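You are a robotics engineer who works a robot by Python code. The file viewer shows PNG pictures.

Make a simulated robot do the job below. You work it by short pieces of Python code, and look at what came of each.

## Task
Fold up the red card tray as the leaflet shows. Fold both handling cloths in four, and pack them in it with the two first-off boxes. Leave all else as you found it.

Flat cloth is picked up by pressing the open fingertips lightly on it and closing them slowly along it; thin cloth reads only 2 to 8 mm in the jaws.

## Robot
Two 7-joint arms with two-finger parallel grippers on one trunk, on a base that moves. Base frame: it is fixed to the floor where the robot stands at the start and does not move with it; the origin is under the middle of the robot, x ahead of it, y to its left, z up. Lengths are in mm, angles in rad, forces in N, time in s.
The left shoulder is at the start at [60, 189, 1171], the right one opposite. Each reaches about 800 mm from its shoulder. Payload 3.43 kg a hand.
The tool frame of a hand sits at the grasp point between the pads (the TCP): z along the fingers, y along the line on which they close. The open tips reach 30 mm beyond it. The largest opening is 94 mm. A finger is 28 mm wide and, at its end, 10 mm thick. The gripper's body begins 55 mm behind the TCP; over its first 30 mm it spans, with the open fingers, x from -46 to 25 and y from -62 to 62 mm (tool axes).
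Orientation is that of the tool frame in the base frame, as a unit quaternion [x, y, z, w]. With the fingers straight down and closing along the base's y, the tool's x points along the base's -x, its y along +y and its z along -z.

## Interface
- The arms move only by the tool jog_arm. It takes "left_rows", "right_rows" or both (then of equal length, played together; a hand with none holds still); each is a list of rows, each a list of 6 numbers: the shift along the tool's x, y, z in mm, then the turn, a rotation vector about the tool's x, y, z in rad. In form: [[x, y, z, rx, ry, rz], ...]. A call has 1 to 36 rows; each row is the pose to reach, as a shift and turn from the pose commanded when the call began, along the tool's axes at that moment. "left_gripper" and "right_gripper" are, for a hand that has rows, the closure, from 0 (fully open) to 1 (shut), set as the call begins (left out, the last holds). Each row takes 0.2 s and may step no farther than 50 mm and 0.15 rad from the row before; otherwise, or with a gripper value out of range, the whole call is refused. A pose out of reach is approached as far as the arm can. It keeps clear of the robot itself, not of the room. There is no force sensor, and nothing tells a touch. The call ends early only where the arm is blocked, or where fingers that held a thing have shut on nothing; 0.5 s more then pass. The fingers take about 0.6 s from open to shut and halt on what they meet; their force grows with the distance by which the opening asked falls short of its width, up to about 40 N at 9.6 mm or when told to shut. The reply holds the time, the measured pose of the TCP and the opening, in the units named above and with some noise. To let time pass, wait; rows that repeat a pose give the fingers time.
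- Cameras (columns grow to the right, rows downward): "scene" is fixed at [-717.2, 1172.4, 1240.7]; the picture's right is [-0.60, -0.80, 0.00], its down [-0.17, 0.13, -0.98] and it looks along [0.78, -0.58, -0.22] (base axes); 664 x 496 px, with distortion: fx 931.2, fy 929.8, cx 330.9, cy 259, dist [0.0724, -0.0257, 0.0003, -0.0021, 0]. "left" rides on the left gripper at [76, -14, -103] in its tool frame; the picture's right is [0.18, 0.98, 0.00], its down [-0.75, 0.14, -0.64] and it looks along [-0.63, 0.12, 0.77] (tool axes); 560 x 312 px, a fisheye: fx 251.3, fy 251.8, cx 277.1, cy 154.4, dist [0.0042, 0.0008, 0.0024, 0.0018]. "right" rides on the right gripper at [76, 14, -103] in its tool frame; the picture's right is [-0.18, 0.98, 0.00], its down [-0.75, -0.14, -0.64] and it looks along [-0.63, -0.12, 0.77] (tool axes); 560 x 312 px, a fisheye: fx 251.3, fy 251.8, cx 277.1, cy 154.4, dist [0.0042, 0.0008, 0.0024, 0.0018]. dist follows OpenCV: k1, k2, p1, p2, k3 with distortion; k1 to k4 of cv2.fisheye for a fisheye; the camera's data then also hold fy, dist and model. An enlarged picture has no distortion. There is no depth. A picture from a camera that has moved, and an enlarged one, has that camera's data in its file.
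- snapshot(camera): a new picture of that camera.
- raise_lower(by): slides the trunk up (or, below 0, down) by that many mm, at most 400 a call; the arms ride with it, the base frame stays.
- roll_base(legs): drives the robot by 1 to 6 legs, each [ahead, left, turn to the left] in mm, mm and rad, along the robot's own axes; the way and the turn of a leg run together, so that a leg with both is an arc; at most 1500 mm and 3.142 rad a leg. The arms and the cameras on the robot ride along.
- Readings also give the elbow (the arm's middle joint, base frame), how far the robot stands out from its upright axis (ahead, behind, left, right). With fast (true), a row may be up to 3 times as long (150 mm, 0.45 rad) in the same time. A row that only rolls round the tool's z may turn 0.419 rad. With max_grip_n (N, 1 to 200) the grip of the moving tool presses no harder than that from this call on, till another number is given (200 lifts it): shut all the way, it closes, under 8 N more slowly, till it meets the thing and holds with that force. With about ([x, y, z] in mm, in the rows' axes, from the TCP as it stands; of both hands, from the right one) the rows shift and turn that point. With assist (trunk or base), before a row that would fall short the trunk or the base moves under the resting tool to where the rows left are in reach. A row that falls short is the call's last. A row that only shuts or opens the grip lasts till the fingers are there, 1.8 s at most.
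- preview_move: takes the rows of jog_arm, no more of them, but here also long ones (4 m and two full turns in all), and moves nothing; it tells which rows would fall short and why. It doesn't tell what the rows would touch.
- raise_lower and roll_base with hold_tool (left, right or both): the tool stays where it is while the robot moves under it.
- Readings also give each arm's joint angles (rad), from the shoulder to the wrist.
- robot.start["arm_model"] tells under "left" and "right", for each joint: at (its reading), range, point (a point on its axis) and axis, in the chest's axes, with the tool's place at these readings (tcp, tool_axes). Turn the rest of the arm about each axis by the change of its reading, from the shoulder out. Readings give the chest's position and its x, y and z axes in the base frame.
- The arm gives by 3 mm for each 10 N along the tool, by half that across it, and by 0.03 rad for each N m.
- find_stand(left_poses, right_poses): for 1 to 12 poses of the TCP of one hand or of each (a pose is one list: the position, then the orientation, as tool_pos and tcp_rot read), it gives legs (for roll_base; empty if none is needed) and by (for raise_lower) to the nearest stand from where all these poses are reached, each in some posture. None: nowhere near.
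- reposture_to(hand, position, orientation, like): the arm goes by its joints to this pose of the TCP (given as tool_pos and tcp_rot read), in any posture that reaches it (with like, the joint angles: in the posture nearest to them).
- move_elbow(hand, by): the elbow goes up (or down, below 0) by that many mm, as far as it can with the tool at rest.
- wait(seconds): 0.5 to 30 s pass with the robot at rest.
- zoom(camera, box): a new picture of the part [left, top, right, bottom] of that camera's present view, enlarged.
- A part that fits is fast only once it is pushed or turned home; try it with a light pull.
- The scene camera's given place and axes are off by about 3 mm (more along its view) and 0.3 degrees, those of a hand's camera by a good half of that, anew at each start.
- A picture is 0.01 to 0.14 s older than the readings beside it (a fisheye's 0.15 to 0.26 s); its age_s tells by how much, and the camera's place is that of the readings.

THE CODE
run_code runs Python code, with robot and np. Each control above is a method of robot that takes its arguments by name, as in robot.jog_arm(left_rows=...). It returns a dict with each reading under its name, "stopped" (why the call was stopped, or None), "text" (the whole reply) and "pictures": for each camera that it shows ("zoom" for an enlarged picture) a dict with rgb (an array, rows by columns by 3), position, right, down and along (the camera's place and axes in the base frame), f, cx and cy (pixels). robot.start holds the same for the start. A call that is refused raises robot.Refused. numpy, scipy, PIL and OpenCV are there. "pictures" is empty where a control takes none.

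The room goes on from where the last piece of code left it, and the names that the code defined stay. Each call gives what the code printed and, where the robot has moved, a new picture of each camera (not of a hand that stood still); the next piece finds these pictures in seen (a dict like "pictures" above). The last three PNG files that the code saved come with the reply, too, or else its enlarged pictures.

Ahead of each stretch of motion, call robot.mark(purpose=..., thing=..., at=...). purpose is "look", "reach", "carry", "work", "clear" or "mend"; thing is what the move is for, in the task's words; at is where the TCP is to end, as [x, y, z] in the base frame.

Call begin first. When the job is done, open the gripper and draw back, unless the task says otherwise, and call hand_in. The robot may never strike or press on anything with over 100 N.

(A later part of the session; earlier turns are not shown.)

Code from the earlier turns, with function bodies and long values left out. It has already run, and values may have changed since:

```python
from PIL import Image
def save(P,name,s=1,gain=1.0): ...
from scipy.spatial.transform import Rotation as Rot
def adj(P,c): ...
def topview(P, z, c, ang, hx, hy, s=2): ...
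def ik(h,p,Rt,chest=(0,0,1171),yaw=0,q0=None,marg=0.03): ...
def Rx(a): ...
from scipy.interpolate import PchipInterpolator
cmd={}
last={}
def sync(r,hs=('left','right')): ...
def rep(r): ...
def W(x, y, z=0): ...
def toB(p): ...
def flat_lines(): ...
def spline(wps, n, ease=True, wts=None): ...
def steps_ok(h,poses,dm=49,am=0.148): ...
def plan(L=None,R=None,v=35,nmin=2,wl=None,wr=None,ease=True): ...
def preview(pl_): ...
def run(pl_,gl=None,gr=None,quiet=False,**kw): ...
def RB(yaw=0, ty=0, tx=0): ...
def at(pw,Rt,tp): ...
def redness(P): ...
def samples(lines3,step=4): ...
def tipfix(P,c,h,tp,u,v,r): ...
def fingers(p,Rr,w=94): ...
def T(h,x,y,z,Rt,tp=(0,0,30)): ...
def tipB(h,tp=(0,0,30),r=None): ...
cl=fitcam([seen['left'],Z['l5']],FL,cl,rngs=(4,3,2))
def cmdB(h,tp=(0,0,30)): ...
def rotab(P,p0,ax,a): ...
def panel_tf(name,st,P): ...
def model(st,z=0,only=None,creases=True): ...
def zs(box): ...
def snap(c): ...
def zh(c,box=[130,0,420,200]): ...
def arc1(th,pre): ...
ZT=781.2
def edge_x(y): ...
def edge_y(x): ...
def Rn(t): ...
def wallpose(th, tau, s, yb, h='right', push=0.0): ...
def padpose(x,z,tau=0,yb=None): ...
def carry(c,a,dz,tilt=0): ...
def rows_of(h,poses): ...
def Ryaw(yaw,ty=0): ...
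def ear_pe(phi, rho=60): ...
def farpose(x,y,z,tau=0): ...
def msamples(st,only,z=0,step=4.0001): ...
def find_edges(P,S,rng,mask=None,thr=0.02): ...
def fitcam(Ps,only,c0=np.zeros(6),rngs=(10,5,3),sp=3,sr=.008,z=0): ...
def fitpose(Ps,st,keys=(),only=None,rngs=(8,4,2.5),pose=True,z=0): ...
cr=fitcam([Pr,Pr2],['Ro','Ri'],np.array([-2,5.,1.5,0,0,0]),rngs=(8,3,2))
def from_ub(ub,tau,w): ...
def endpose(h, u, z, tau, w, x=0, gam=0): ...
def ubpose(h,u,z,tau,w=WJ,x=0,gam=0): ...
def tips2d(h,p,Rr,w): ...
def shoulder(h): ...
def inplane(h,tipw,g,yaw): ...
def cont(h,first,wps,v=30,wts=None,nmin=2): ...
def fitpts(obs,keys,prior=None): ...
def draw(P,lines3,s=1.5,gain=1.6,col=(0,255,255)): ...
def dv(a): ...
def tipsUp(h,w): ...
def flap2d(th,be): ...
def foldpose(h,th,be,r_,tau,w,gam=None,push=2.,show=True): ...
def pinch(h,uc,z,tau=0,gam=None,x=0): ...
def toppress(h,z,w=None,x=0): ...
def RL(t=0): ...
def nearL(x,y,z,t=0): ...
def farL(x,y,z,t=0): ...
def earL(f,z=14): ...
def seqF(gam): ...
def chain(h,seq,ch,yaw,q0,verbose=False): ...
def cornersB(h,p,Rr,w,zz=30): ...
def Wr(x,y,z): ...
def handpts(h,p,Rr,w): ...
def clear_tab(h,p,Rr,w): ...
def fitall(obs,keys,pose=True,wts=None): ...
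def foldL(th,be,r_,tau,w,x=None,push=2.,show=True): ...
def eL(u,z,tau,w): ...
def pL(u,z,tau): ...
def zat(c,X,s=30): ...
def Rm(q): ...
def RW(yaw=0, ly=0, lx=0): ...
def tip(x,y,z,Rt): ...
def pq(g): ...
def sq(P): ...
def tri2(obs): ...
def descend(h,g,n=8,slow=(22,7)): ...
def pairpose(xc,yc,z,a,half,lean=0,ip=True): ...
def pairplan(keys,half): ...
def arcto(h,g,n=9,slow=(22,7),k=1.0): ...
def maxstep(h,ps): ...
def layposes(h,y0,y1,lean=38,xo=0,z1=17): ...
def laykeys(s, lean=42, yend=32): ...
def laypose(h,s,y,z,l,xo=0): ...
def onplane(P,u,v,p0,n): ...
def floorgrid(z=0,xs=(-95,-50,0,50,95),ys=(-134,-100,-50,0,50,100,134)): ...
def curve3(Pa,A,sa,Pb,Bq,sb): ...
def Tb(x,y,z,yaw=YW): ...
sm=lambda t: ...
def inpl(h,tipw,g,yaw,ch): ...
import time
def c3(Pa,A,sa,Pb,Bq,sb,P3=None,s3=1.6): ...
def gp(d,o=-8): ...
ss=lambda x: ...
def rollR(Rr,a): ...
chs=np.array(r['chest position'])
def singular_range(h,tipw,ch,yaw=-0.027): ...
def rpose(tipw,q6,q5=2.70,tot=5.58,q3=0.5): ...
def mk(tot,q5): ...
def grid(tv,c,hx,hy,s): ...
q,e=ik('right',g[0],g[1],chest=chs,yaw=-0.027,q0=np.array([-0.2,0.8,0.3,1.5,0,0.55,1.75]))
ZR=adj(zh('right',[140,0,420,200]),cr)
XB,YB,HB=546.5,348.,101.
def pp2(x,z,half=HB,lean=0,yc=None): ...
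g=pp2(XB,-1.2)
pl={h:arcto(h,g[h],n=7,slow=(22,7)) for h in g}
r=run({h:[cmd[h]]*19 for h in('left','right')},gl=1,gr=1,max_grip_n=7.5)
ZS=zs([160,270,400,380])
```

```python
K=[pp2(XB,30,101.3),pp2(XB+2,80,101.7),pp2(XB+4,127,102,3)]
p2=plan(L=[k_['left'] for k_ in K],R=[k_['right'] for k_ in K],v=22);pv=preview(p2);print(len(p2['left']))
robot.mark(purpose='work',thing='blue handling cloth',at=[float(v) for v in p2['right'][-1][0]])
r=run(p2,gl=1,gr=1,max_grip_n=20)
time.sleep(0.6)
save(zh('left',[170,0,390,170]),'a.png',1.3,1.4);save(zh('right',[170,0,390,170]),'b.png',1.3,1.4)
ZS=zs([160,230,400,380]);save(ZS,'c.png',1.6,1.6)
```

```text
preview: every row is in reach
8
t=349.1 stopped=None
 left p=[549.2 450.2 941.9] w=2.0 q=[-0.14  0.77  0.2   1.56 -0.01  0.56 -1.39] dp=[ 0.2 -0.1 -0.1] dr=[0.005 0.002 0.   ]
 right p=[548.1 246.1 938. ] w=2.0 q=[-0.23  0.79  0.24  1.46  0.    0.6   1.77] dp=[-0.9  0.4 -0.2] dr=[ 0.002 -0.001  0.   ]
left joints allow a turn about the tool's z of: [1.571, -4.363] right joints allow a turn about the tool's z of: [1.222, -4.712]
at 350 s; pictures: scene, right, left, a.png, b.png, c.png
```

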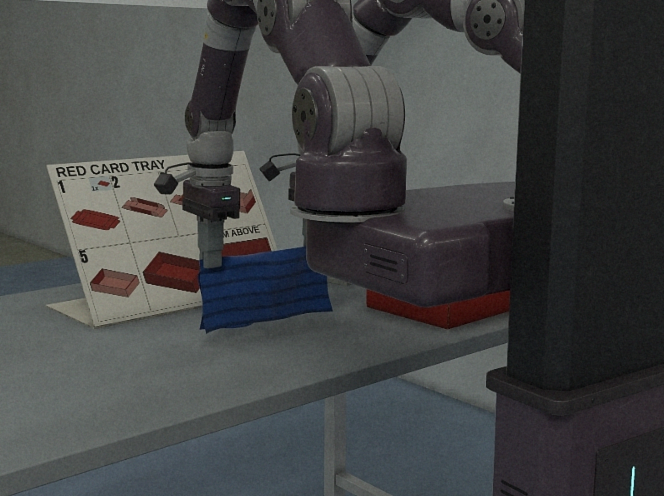

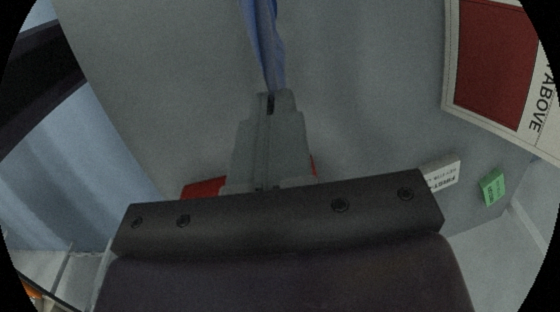

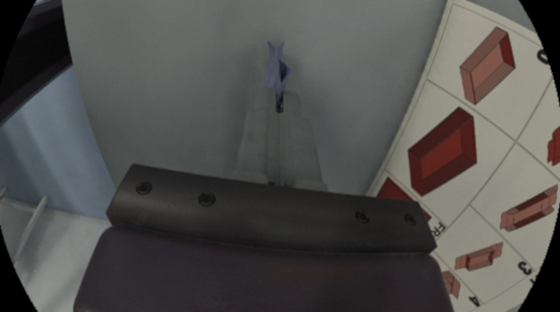

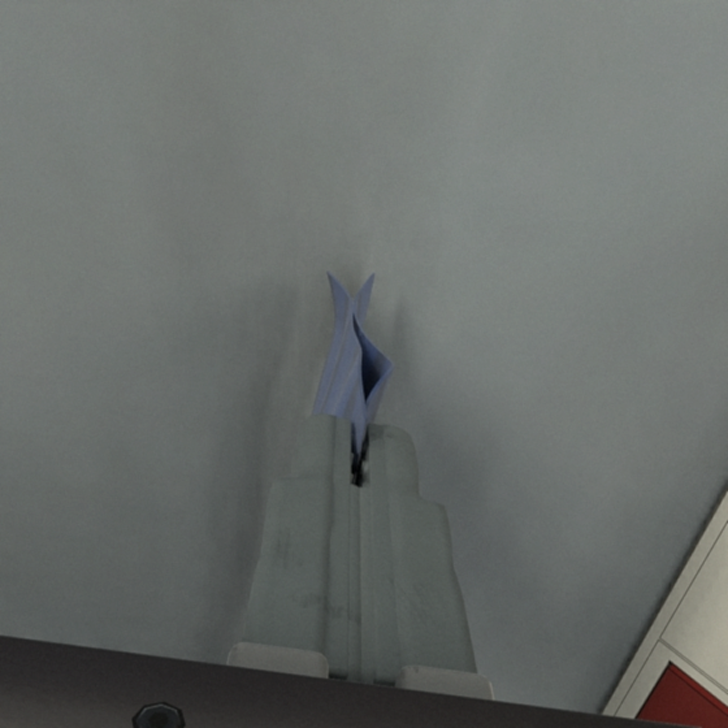

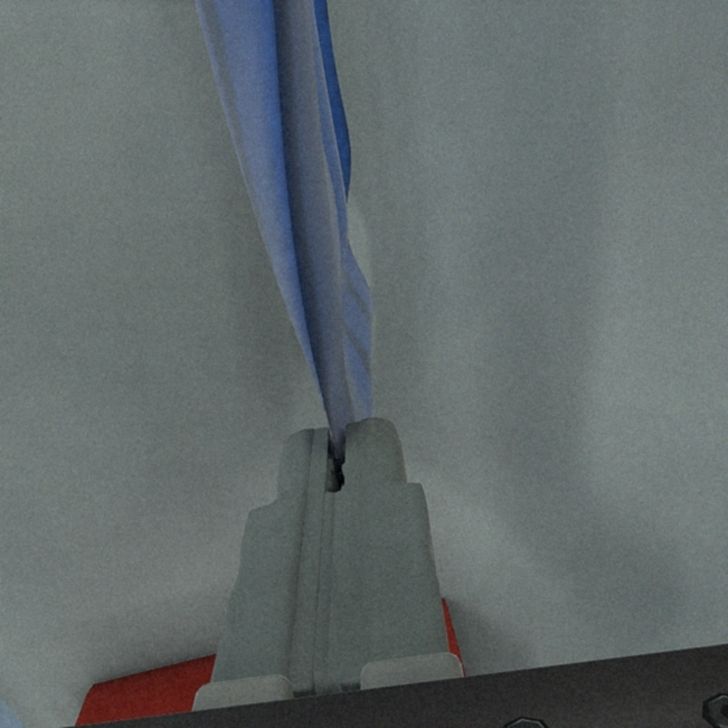

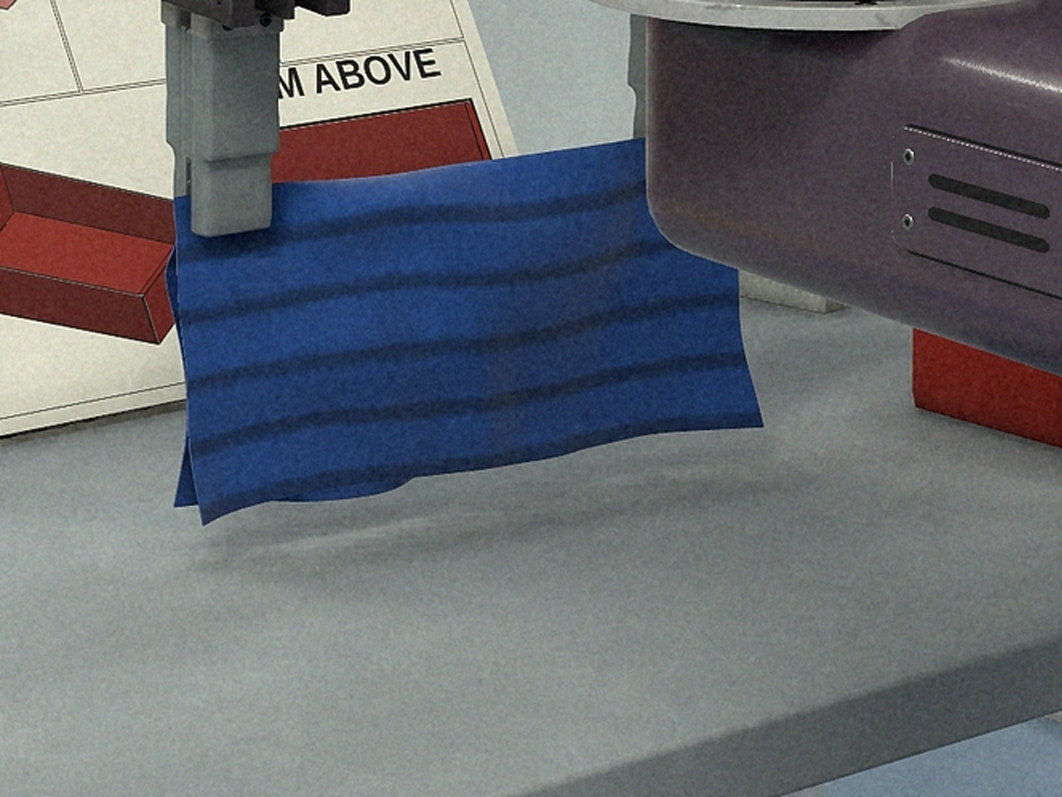

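```python
KK=[(-4,118,12),(-14,106,16),(-29,91,20),(-47,75,24),(-66,59,28),(-85,44,31),(-104,31,34),(-121,22,37),(-134,18,38),(-140,17,38)]
xt=XB+4
K=[pp2(xt+dx,z,102,l) for dx,z,l in KK]
P_=np.array([cmd['left'][0]]+[k_['left'][0] for k_ in K]);w=np.linalg.norm(np.diff(P_,axis=0),axis=1);w[0]=max(w[0],22)
p2=plan(L=[k_['left'] for k_ in K],R=[k_['right'] for k_ in K],v=20,wl=w,wr=w);pv=preview(p2);print(len(p2['left']))
for h in p2:
    Q,e,m=chain(h,p2[h],np.array(last['r']['chest position']),-0.027,np.array(last['r'][h+'_joint angles']));print(Q[::3].round(2),round(e,1))
if 'every row' in pv['text']:
    robot.mark(purpose='work',thing='blue handling cloth',at=[float(v) for v in p2['right'][-1][0]])
    r=run(p2)
    save(snap('left'),'a.png',2,1.4);save(snap('right'),'b.png',2,1.4)
    ZS=zs([190,270,420,390]);save(ZS,'c.png',1.6,1.6)
```

```text
preview: every row is in reach
14
[[-0.15  0.74  0.23  1.6  -0.    0.45 -1.4 ]
 [-0.15  0.65  0.38  1.8  -0.    0.01 -1.39]
 [-0.17  0.63  0.55  1.93  0.   -0.42 -1.37]
 [-0.19  0.69  0.72  1.97  0.   -0.81 -1.35]
 [-0.21  0.75  0.85  1.96  0.   -1.09 -1.33]] 0.0
[[-0.23  0.76  0.28  1.51  0.    0.49  1.77]
 [-0.24  0.65  0.43  1.7   0.01  0.05  1.77]
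 [-0.26  0.63  0.6   1.83 -0.   -0.37  1.8 ]
 [-0.28  0.67  0.76  1.88 -0.   -0.75  1.83]
 [-0.31  0.73  0.89  1.88 -0.   -1.02  1.85]] 0.0
t=353.8 stopped=None
 left p=[392.2 454.  826. ] w=2.0 q=[-0.22  0.75  0.88  1.97 -0.   -1.12 -1.33] dp=[-0.4 -0.5  0.4] dr=[ 0.001 -0.001 -0.004]
 right p=[392.5 241.9 821.2] w=2.0 q=[-0.32  0.72  0.92  1.88  0.01 -1.05  1.86] dp=[-0.3  1.1 -0.6] dr=[ 0.004 -0.003 -0.002]
left joints allow a turn about the tool's z of: [1.571, -4.189] right joints allow a turn about the tool's z of: [1.047, -4.712]
at 355 s; pictures: scene, right, left, a.png, b.png, c.png
```

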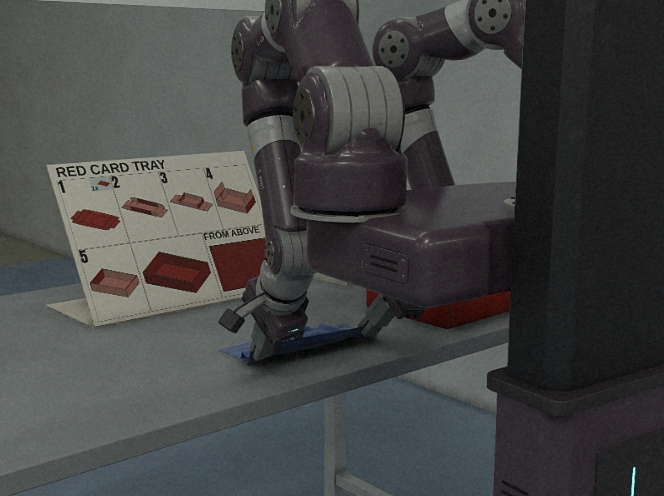

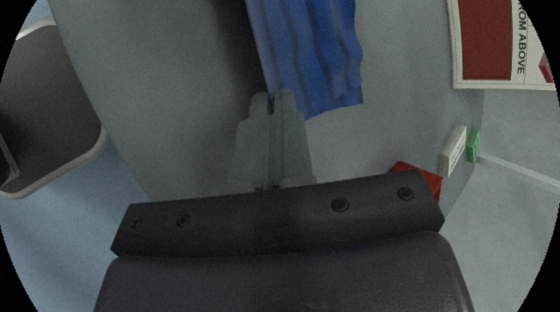

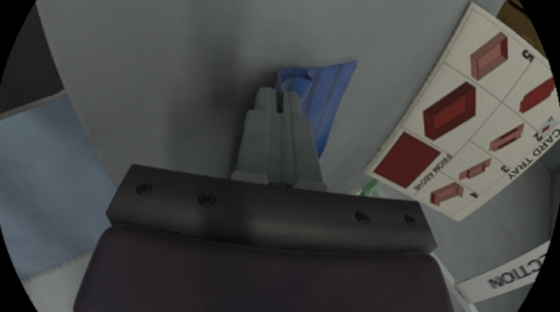

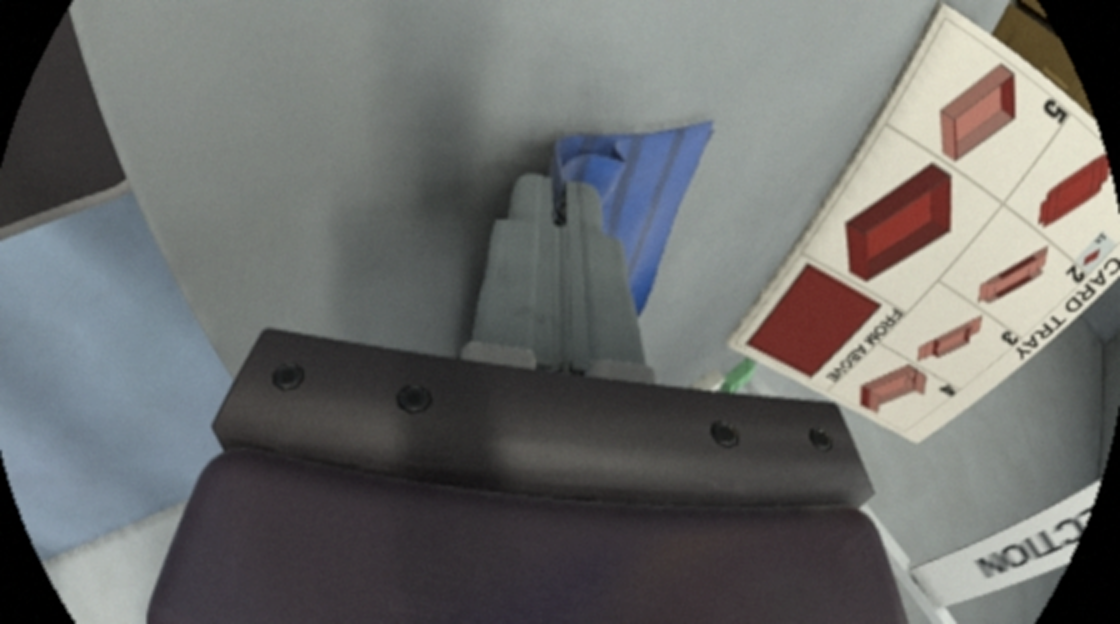

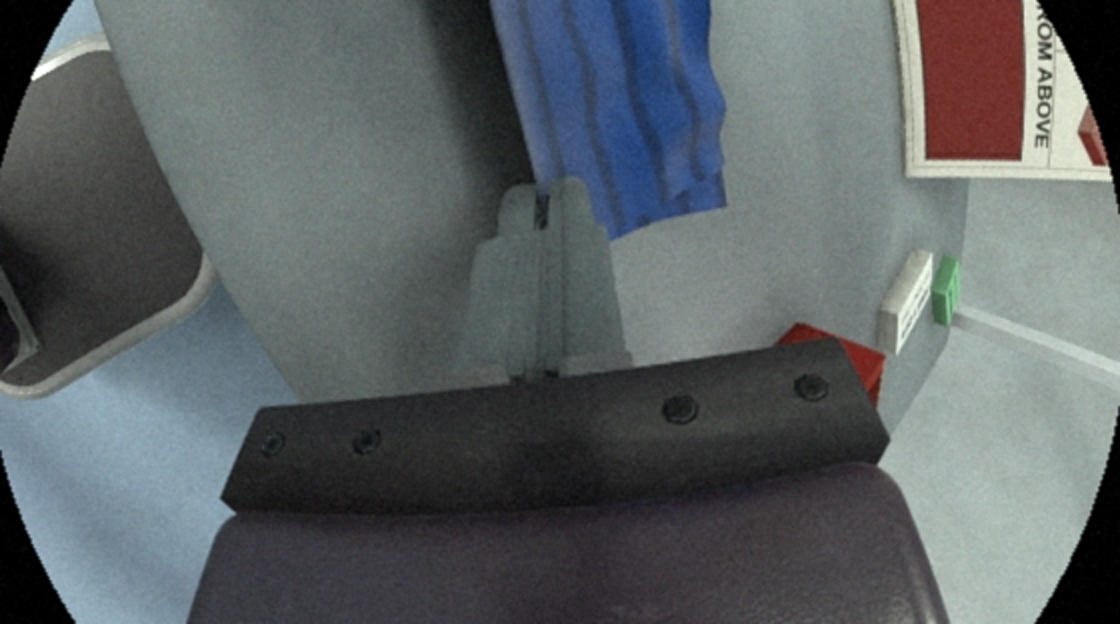

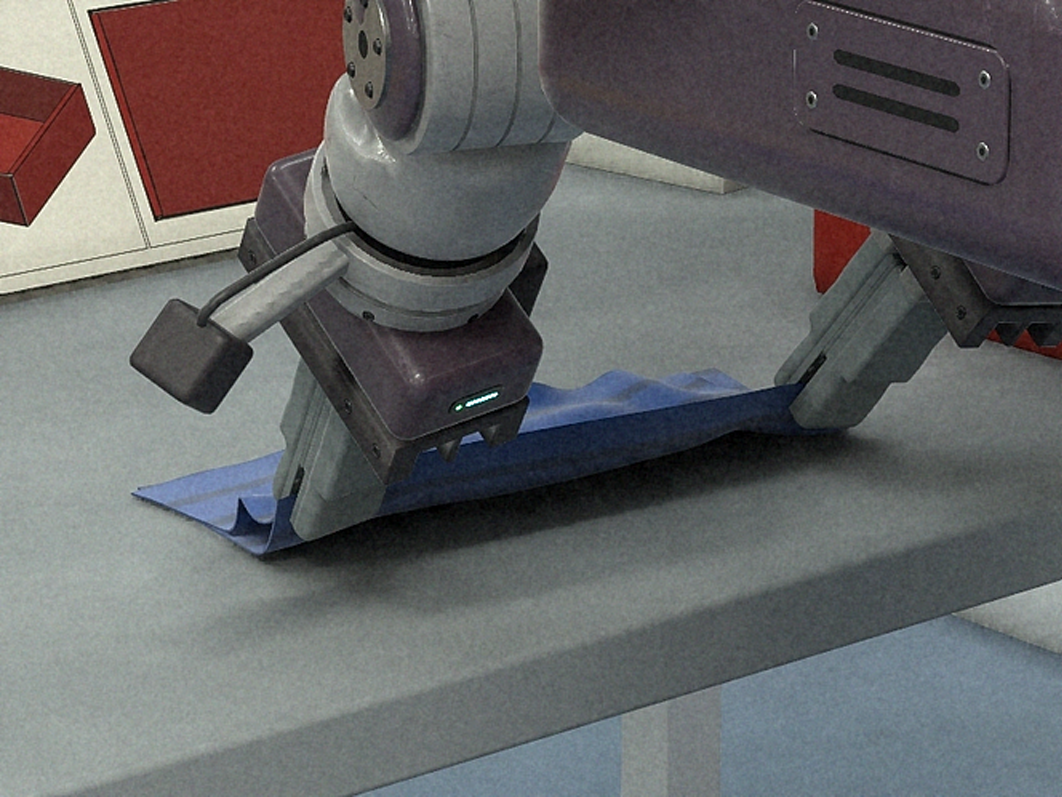

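```python
xe=xt-140
A=pp2(xe,17,102,38);A1=pp2(xe-10,17,102,38);A2=pp2(xe-28,19,102,38);A3=pp2(xe-36,48,104,34)
Lk=[A3['left'],inplane('left',np.array([400,490,ZT+110]),18,-1.2),inplane('left',np.array([455,535,ZT+170]),4,-0.6)]
Rk=[A3['right'],inplane('right',np.array([395,275,ZT+92]),20,-1.05),inplane('right',np.array([452,348,ZT+110]),0,0)]
for n in range(8,30):
    a=spline([A2['left']]+Lk,n,wts=[1,2.6,4]);b=spline([A2['right']]+Rk,n,wts=[1,2.6,4])
    pl={'left':[A['left']]*2+[A1['left'],A2['left']]+a,'right':[A['right']]*2+[A1['right'],A2['right']]+b}
    if all(steps_ok(h,pl[h],40) for h in pl):break
print(n);pv=preview(pl)
for h in pl:
    Q,e,m=chain(h,pl[h],np.array(last['r']['chest position']),-0.027,np.array(last['r'][h+'_joint angles']));print(Q[::3].round(2),round(e,1))
```

```text
18
preview: left hand would fall short: row 17, 18, 19, 20, 21, 22 (row 17: the arm can't take that pose from this posture; short by 3.0 mm and 0.017 rad; another posture of the arm reaches the last pose; with assist the robot looks for a place from which the rows are in reach)
right hand would fall short: row 17, 18, 19, 20, 21, 22 (row 17: the arm can't take that pose from this posture; short by 9.0 mm and 0.087 rad; another posture of the arm reaches the last pose; with assist the robot looks for a place from which the rows are in reach)
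[[-0.22  0.76  0.88  1.96  0.   -1.12 -1.33]
 [-0.24  0.75  0.93  2.01  0.   -1.21 -1.3 ]
 [-0.24  0.63  0.88  2.13  0.   -1.1  -1.3 ]
 [-0.2   0.48  0.71  2.25  0.02 -0.77 -1.19]
 [-0.09  0.4   0.51  2.25  0.01 -0.32 -1.06]
 [-0.03  0.44  0.29  2.25  0.2  -0.04 -1.08]
 [ 0.02  0.39  0.34  2.07 -0.03  0.22 -0.69]
 [ 0.05  0.43  0.29  1.99 -0.    0.37 -0.62]] 0.0
[[-0.31  0.72  0.92  1.88  0.   -1.04  1.86]
 [-0.34  0.71  0.97  1.93  0.   -1.13  1.88]
 [-0.34  0.59  0.92  2.06  0.   -1.03  1.88]
 [-0.35  0.47  0.77  2.14 -0.04 -0.72  1.68]
 [-0.41  0.44  0.6   2.09 -0.03 -0.33  1.41]
 [-0.44  0.73  0.08  2.19 -0.67 -0.07  1.67]
 [-0.45  0.91 -0.21  2.21 -2.32 -0.11  2.97]
 [-0.45  0.95 -0.21  2.08 -2.56 -0.24  2.97]] 38.1
at 355 s; pictures: scene
```

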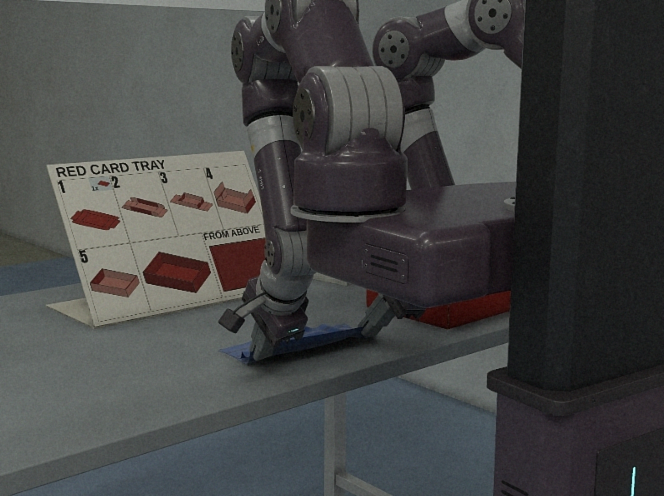

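```python
def iplan(h,keys,n,wts,ease=True):
    K_=np.array(keys,float);s=np.r_[0,np.cumsum(wts)];s=s/s[-1];t=np.arange(1,n+1)/n
    if ease:t=0.55*t+0.45*(3*t**2-2*t**3)
    V=PchipInterpolator(s,K_)(np.clip(t,0,1))
    return [inplane(h,np.array([v[0],v[1],ZT+v[2]]),v[3],v[4]) for v in V]
hp=-np.pi/2
kl=[(xe-28,450,22.8,38,hp),(xe-36,452,52,34,hp),(400,490,110,18,-1.2),(455,535,170,4,-0.6)]
kr=[(xe-28,246,19,38,hp),(xe-36,244,48,34,hp+0.1),(395,275,92,20,-1.0),(452,348,110,0,0)]
for n in range(8,30):
    pl={'left':[A['left']]*2+[A1['left'],A2['left']]+iplan('left',kl,n,[1,2.8,4.5]),'right':[A['right']]*2+[A1['right'],A2['right']]+iplan('right',kr,n,[1,2.8,4.5])}
    if all(steps_ok(h,pl[h],40) for h in pl):break
print(n);pv=preview(pl)
for h in pl:
    Q,e,m=chain(h,pl[h],np.array(last['r']['chest position']),-0.027,np.array(last['r'][h+'_joint angles']));print(Q[::4].round(2),round(e,1))
if 'every row' in pv['text']:
    robot.mark(purpose='clear',thing='blue handling cloth',at=[float(v) for v in pl['right'][-1][0]])
    r=run(pl,gl=1-26/94,gr=1-26/94)
    ZS=zs([190,280,420,390]);save(ZS,'c.png',1.6,1.6)
    ZR=adj(zh('right',[100,0,460,120]),cr);ZL=adj(zh('left',[0,0,330,160]),cl)
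    Image.fromarray(grid(topview(ZR,ZT+4,[455,348],0,110,170,2.5),[455,348],110,170,2.5)).save('a.png')
    Image.fromarray(grid(topview(ZL,ZT+4,[455,348],0,110,170,2.5),[455,348],110,170,2.5)).save('b.png')
```

```text
16
preview: every row is in reach
[[-0.22  0.76  0.88  1.96  0.   -1.12 -1.33]
 [-0.24  0.7   0.92  2.06  0.   -1.18 -1.3 ]
 [-0.19  0.48  0.71  2.25  0.   -0.76 -1.23]
 [-0.06  0.39  0.45  2.22  0.   -0.16 -0.98]
 [ 0.02  0.41  0.31  2.09 -0.    0.22 -0.75]] 0.0
[[-0.31  0.72  0.92  1.88  0.   -1.04  1.86]
 [-0.34  0.66  0.96  1.98  0.   -1.1   1.85]
 [-0.36  0.47  0.77  2.14 -0.   -0.73  1.62]
 [-0.44  0.47  0.54  2.04 -0.   -0.17  1.22]
 [-0.49  0.6   0.38  1.81  0.    0.27  0.76]] 0.0
t=359.6 stopped=None
 left p=[452.4 535.6 981.7] w=26.0 q=[ 0.05  0.44  0.26  2.02 -0.    0.36 -0.62] dp=[-0.5  0.6  0.6] dr=[-0.    -0.002 -0.004]
 right p=[452.7 347.9 921.3] w=26.0 q=[-0.52  0.69  0.34  1.61  0.    0.5   0.49] dp=[ 0.7 -0.1  0.1] dr=[ 0.002  0.004 -0.004]
left joints allow a turn about the tool's z of: [2.269, -3.491] right joints allow a turn about the tool's z of: [2.443, -3.491]
at 360 s; pictures: scene, right, left, c.png, a.png, b.png
```

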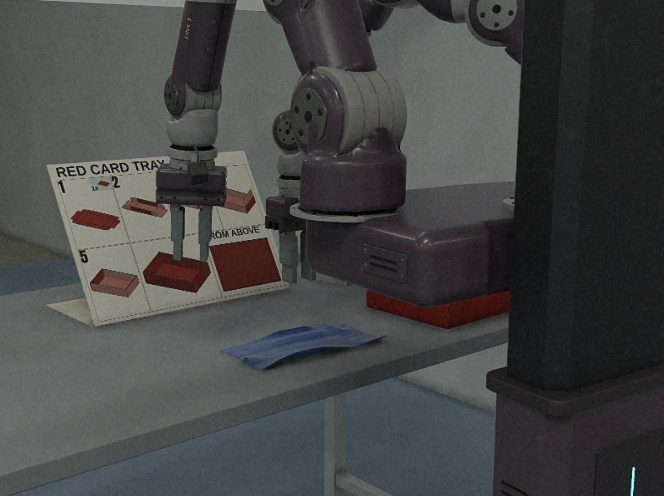

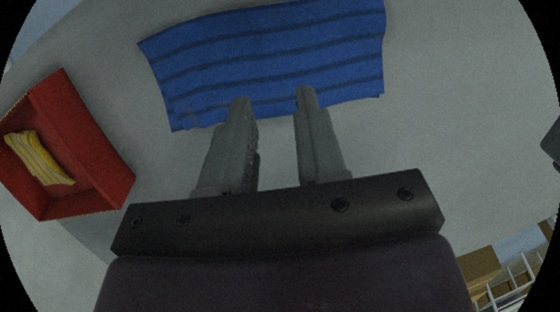

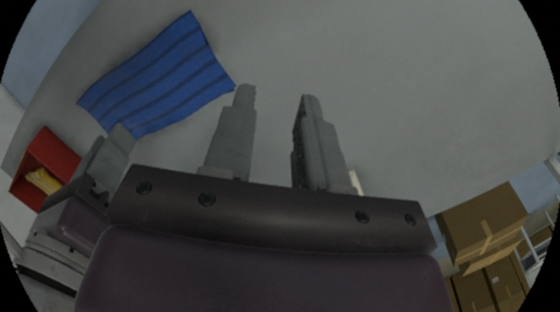

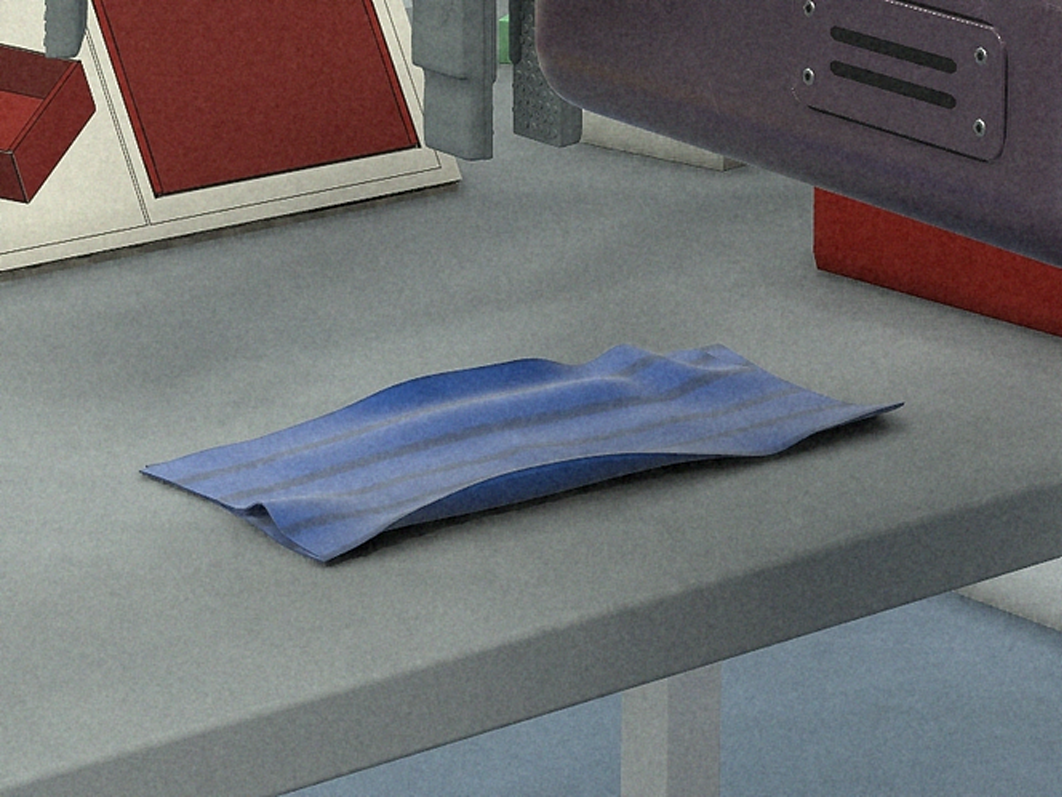

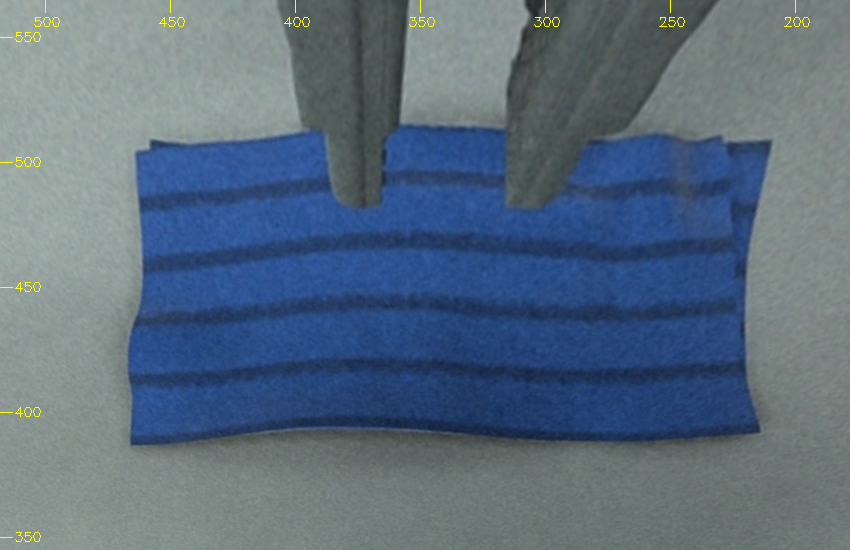

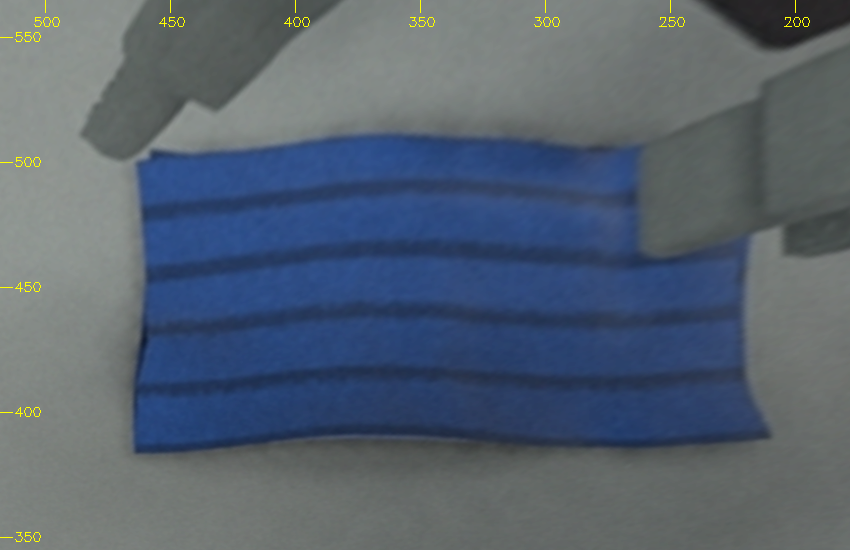

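```python
g=tip(450,341.5,-0.4,RW(0))
pl={'right':arcto('right',g,n=7,slow=(24,8))};pv=preview(pl);print(g[0])
robot.mark(purpose='reach',thing='blue handling cloth',at=[float(v) for v in g[0]])
r=run(pl,gr=1-60/94)
ZR=adj(zh('right',[90,0,470,200]),cr);save(ZR,'b.png',1.4,1.4)
Image.fromarray(grid(topview(ZR,ZT+3,[455,348],0,110,170,2.5),[455,348],110,170,2.5)).save('a.png')
```

```text
preview: every row is in reach
[450.  341.5 810.8]
t=361.4 stopped=None
 left p=[452.  535.5 981.9] w=26.0 q=[ 0.05  0.44  0.26  2.03 -0.    0.35 -0.62] dp=[-0.9  0.5  0.8] dr=[-0.    -0.002 -0.004]
 right p=[450.6 341.5 812.3] w=60.0 q=[-0.52  0.96  0.41  1.45 -0.01  0.32  0.49] dp=[0.6 0.  1.5] dr=[-0.002  0.    -0.004]
right joints allow a turn about the tool's z of: [2.443, -3.491]
at 361 s; pictures: scene, right, b.png, a.png
```

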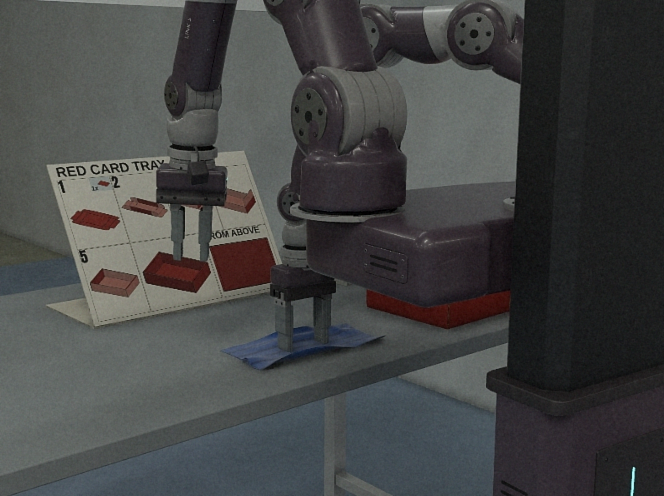

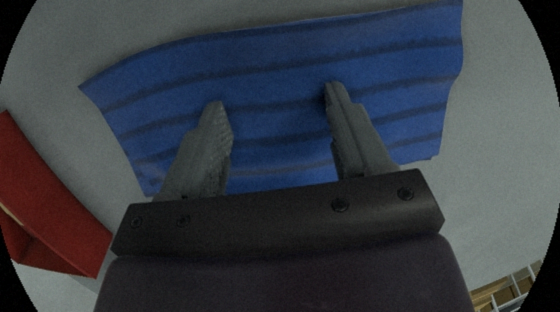

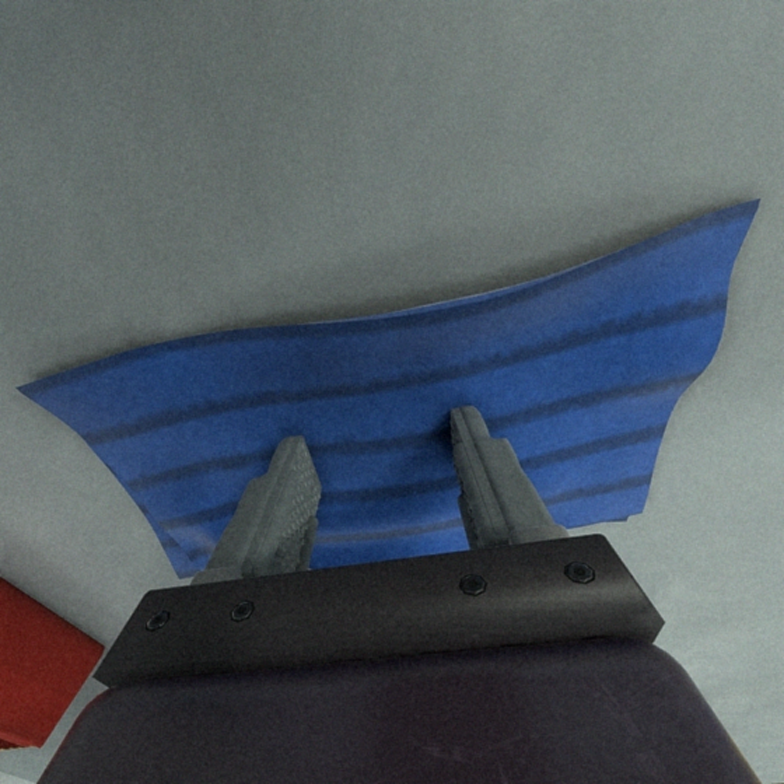

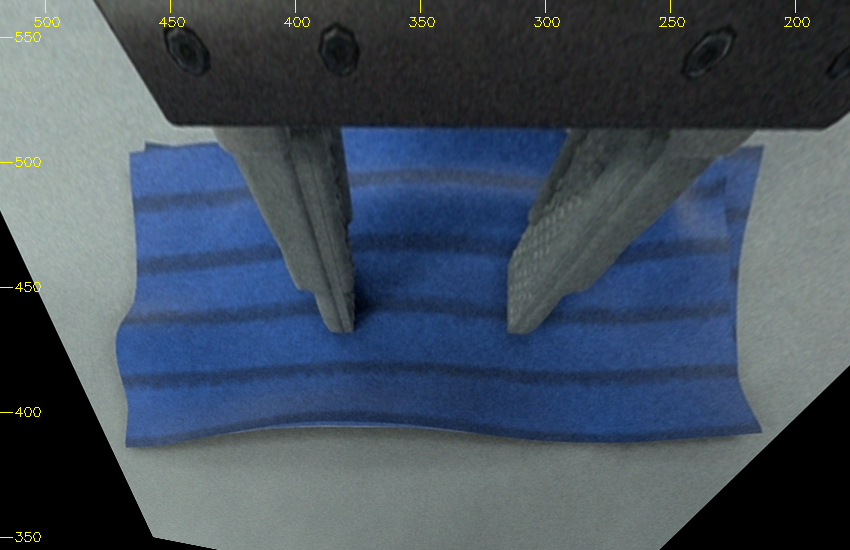

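```python
g=tip(450,341.0,-1.4,RW(0))
r=run({'right':[g]*21},gr=1,max_grip_n=7.5)
ZR=adj(zh('right',[90,0,470,200]),cr);save(ZR,'b.png',1.4,1.4)
Image.fromarray(grid(topview(ZR,ZT+3,[455,348],0,110,170,2.5),[455,348],110,170,2.5)).save('a.png')
ZS=zs([190,280,420,390]);save(ZS,'c.png',1.6,1.6)
```

```text
t=365.7 stopped=None
 left p=[452.5 535.7 981.8] w=26.0 q=[ 0.05  0.44  0.25  2.02 -0.    0.36 -0.62] dp=[-0.4  0.7  0.7] dr=[-0.    -0.002 -0.004]
 right p=[450.7 341.7 812.3] w=12.8 q=[-0.51  0.96  0.41  1.45 -0.01  0.32  0.49] dp=[0.7 0.7 2.5] dr=[-0.002 -0.002  0.   ]
right joints allow a turn about the tool's z of: [2.443, -3.491]
at 366 s; pictures: scene, right, b.png, a.png, c.png
```

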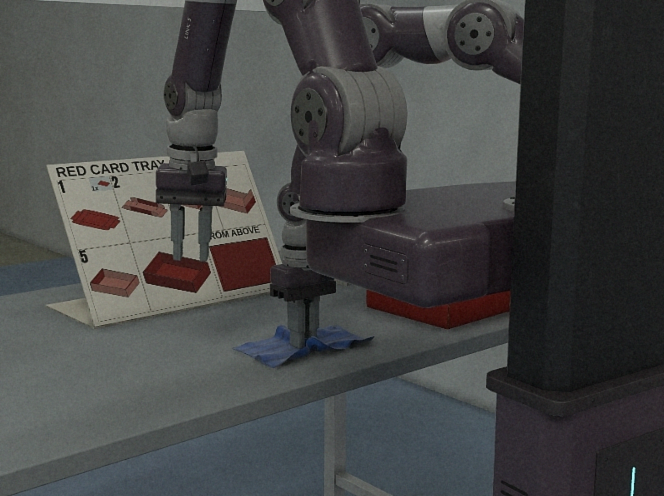

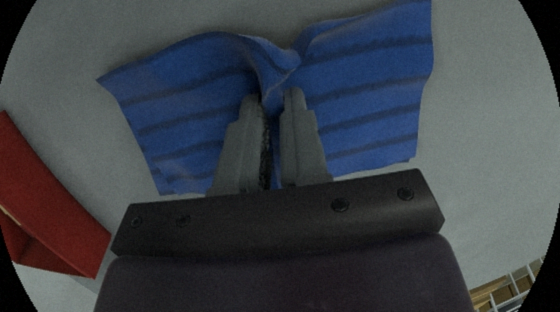

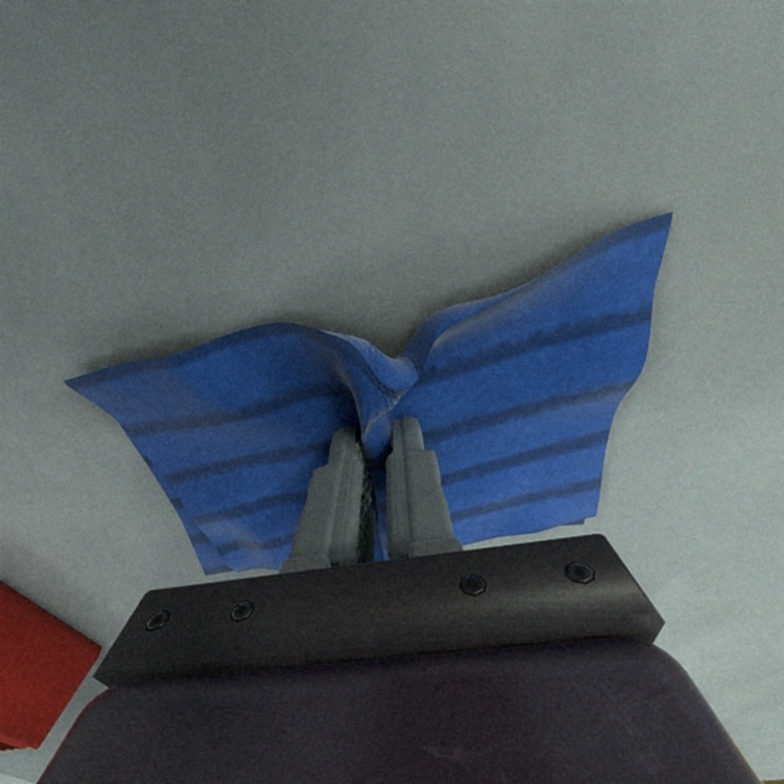

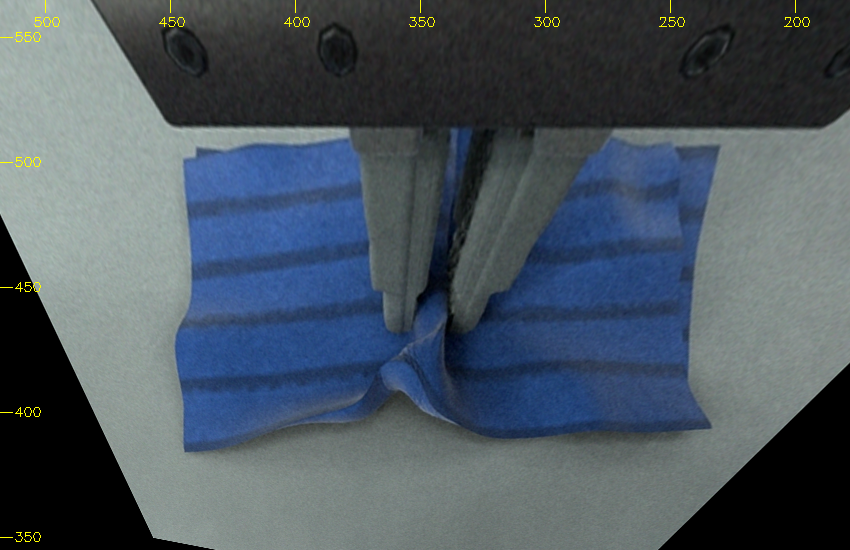

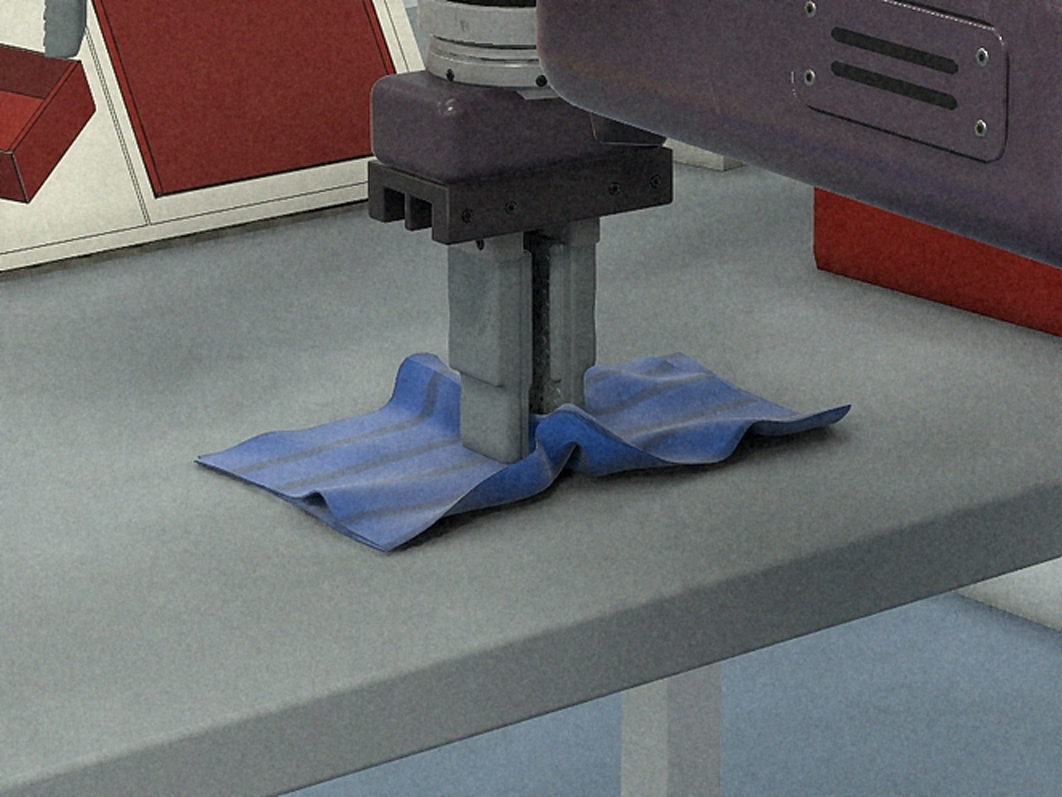

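```python
r=run({'right':[g]*3},gr=1,max_grip_n=20)
ZR=adj(zh('right',[90,0,470,200]),cr);save(ZR,'b.png',1.4,1.4)
```

```text
t=366.4 stopped=None
 left p=[452.6 535.7 981.9] w=26.0 q=[ 0.05  0.44  0.25  2.02 -0.    0.36 -0.62] dp=[-0.3  0.7  0.8] dr=[-0.    -0.002 -0.004]
 right p=[450.8 341.6 812.3] w=10.4 q=[-0.51  0.96  0.41  1.46 -0.    0.31  0.49] dp=[0.8 0.6 2.5] dr=[ 0.    -0.004 -0.002]
right joints allow a turn about the tool's z of: [2.443, -3.491]
at 366 s; pictures: scene, b.png
```

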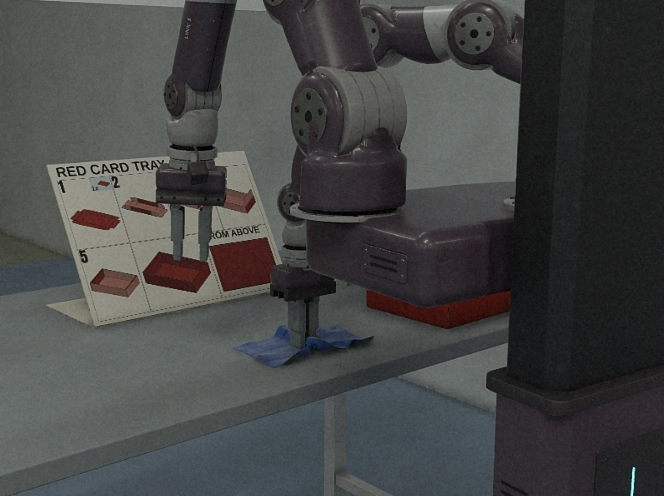

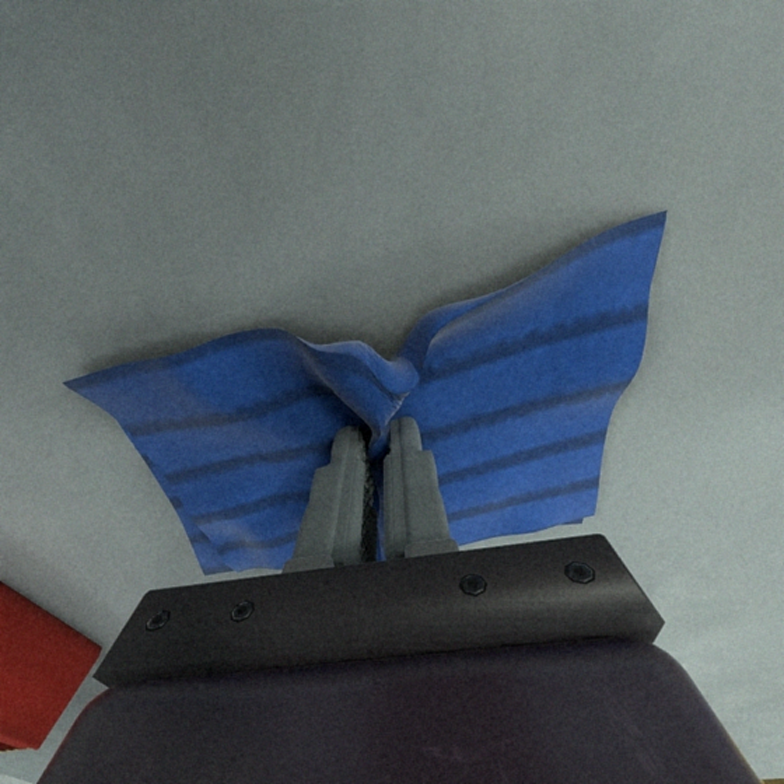

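```python
pl=plan(R=[tip(450,341,40,RW(0)),tip(450,338,120,RW(0.04)),tip(452,330,195,RW(0.097))],v=24);print(len(pl['right']));pv=preview(pl)
robot.mark(purpose='work',thing='blue handling cloth',at=[float(v) for v in pl['right'][-1][0]])
r=run(pl)
time.sleep(0.8)
ZR=adj(zh('right',[170,0,390,150]),cr);save(ZR,'b.png',1.4,1.4)
ZS=zs([240,190,360,310]);save(ZS,'c.png',1.6,1.6)
ZL=adj(zh('left',[0,0,200,200]),cl);save(ZL,'a.png',1.6,1.5)
```

```text
11
preview: every row is in reach
t=369.0 stopped=None
 left p=[452.8 535.4 981.8] w=26.0 q=[ 0.05  0.44  0.25  2.02 -0.    0.36 -0.62] dp=[-0.1  0.4  0.7] dr=[-0.    -0.002 -0.004]
 right p=[ 452.1  329.7 1006.7] w=2.0 q=[-0.49  0.48  0.3   1.7  -0.    0.66  0.36] dp=[ 0.1 -0.3  0.5] dr=[ 0.    -0.006 -0.003]
right joints allow a turn about the tool's z of: [2.618, -3.316]
at 370 s; pictures: scene, right, b.png, c.png, a.png
```

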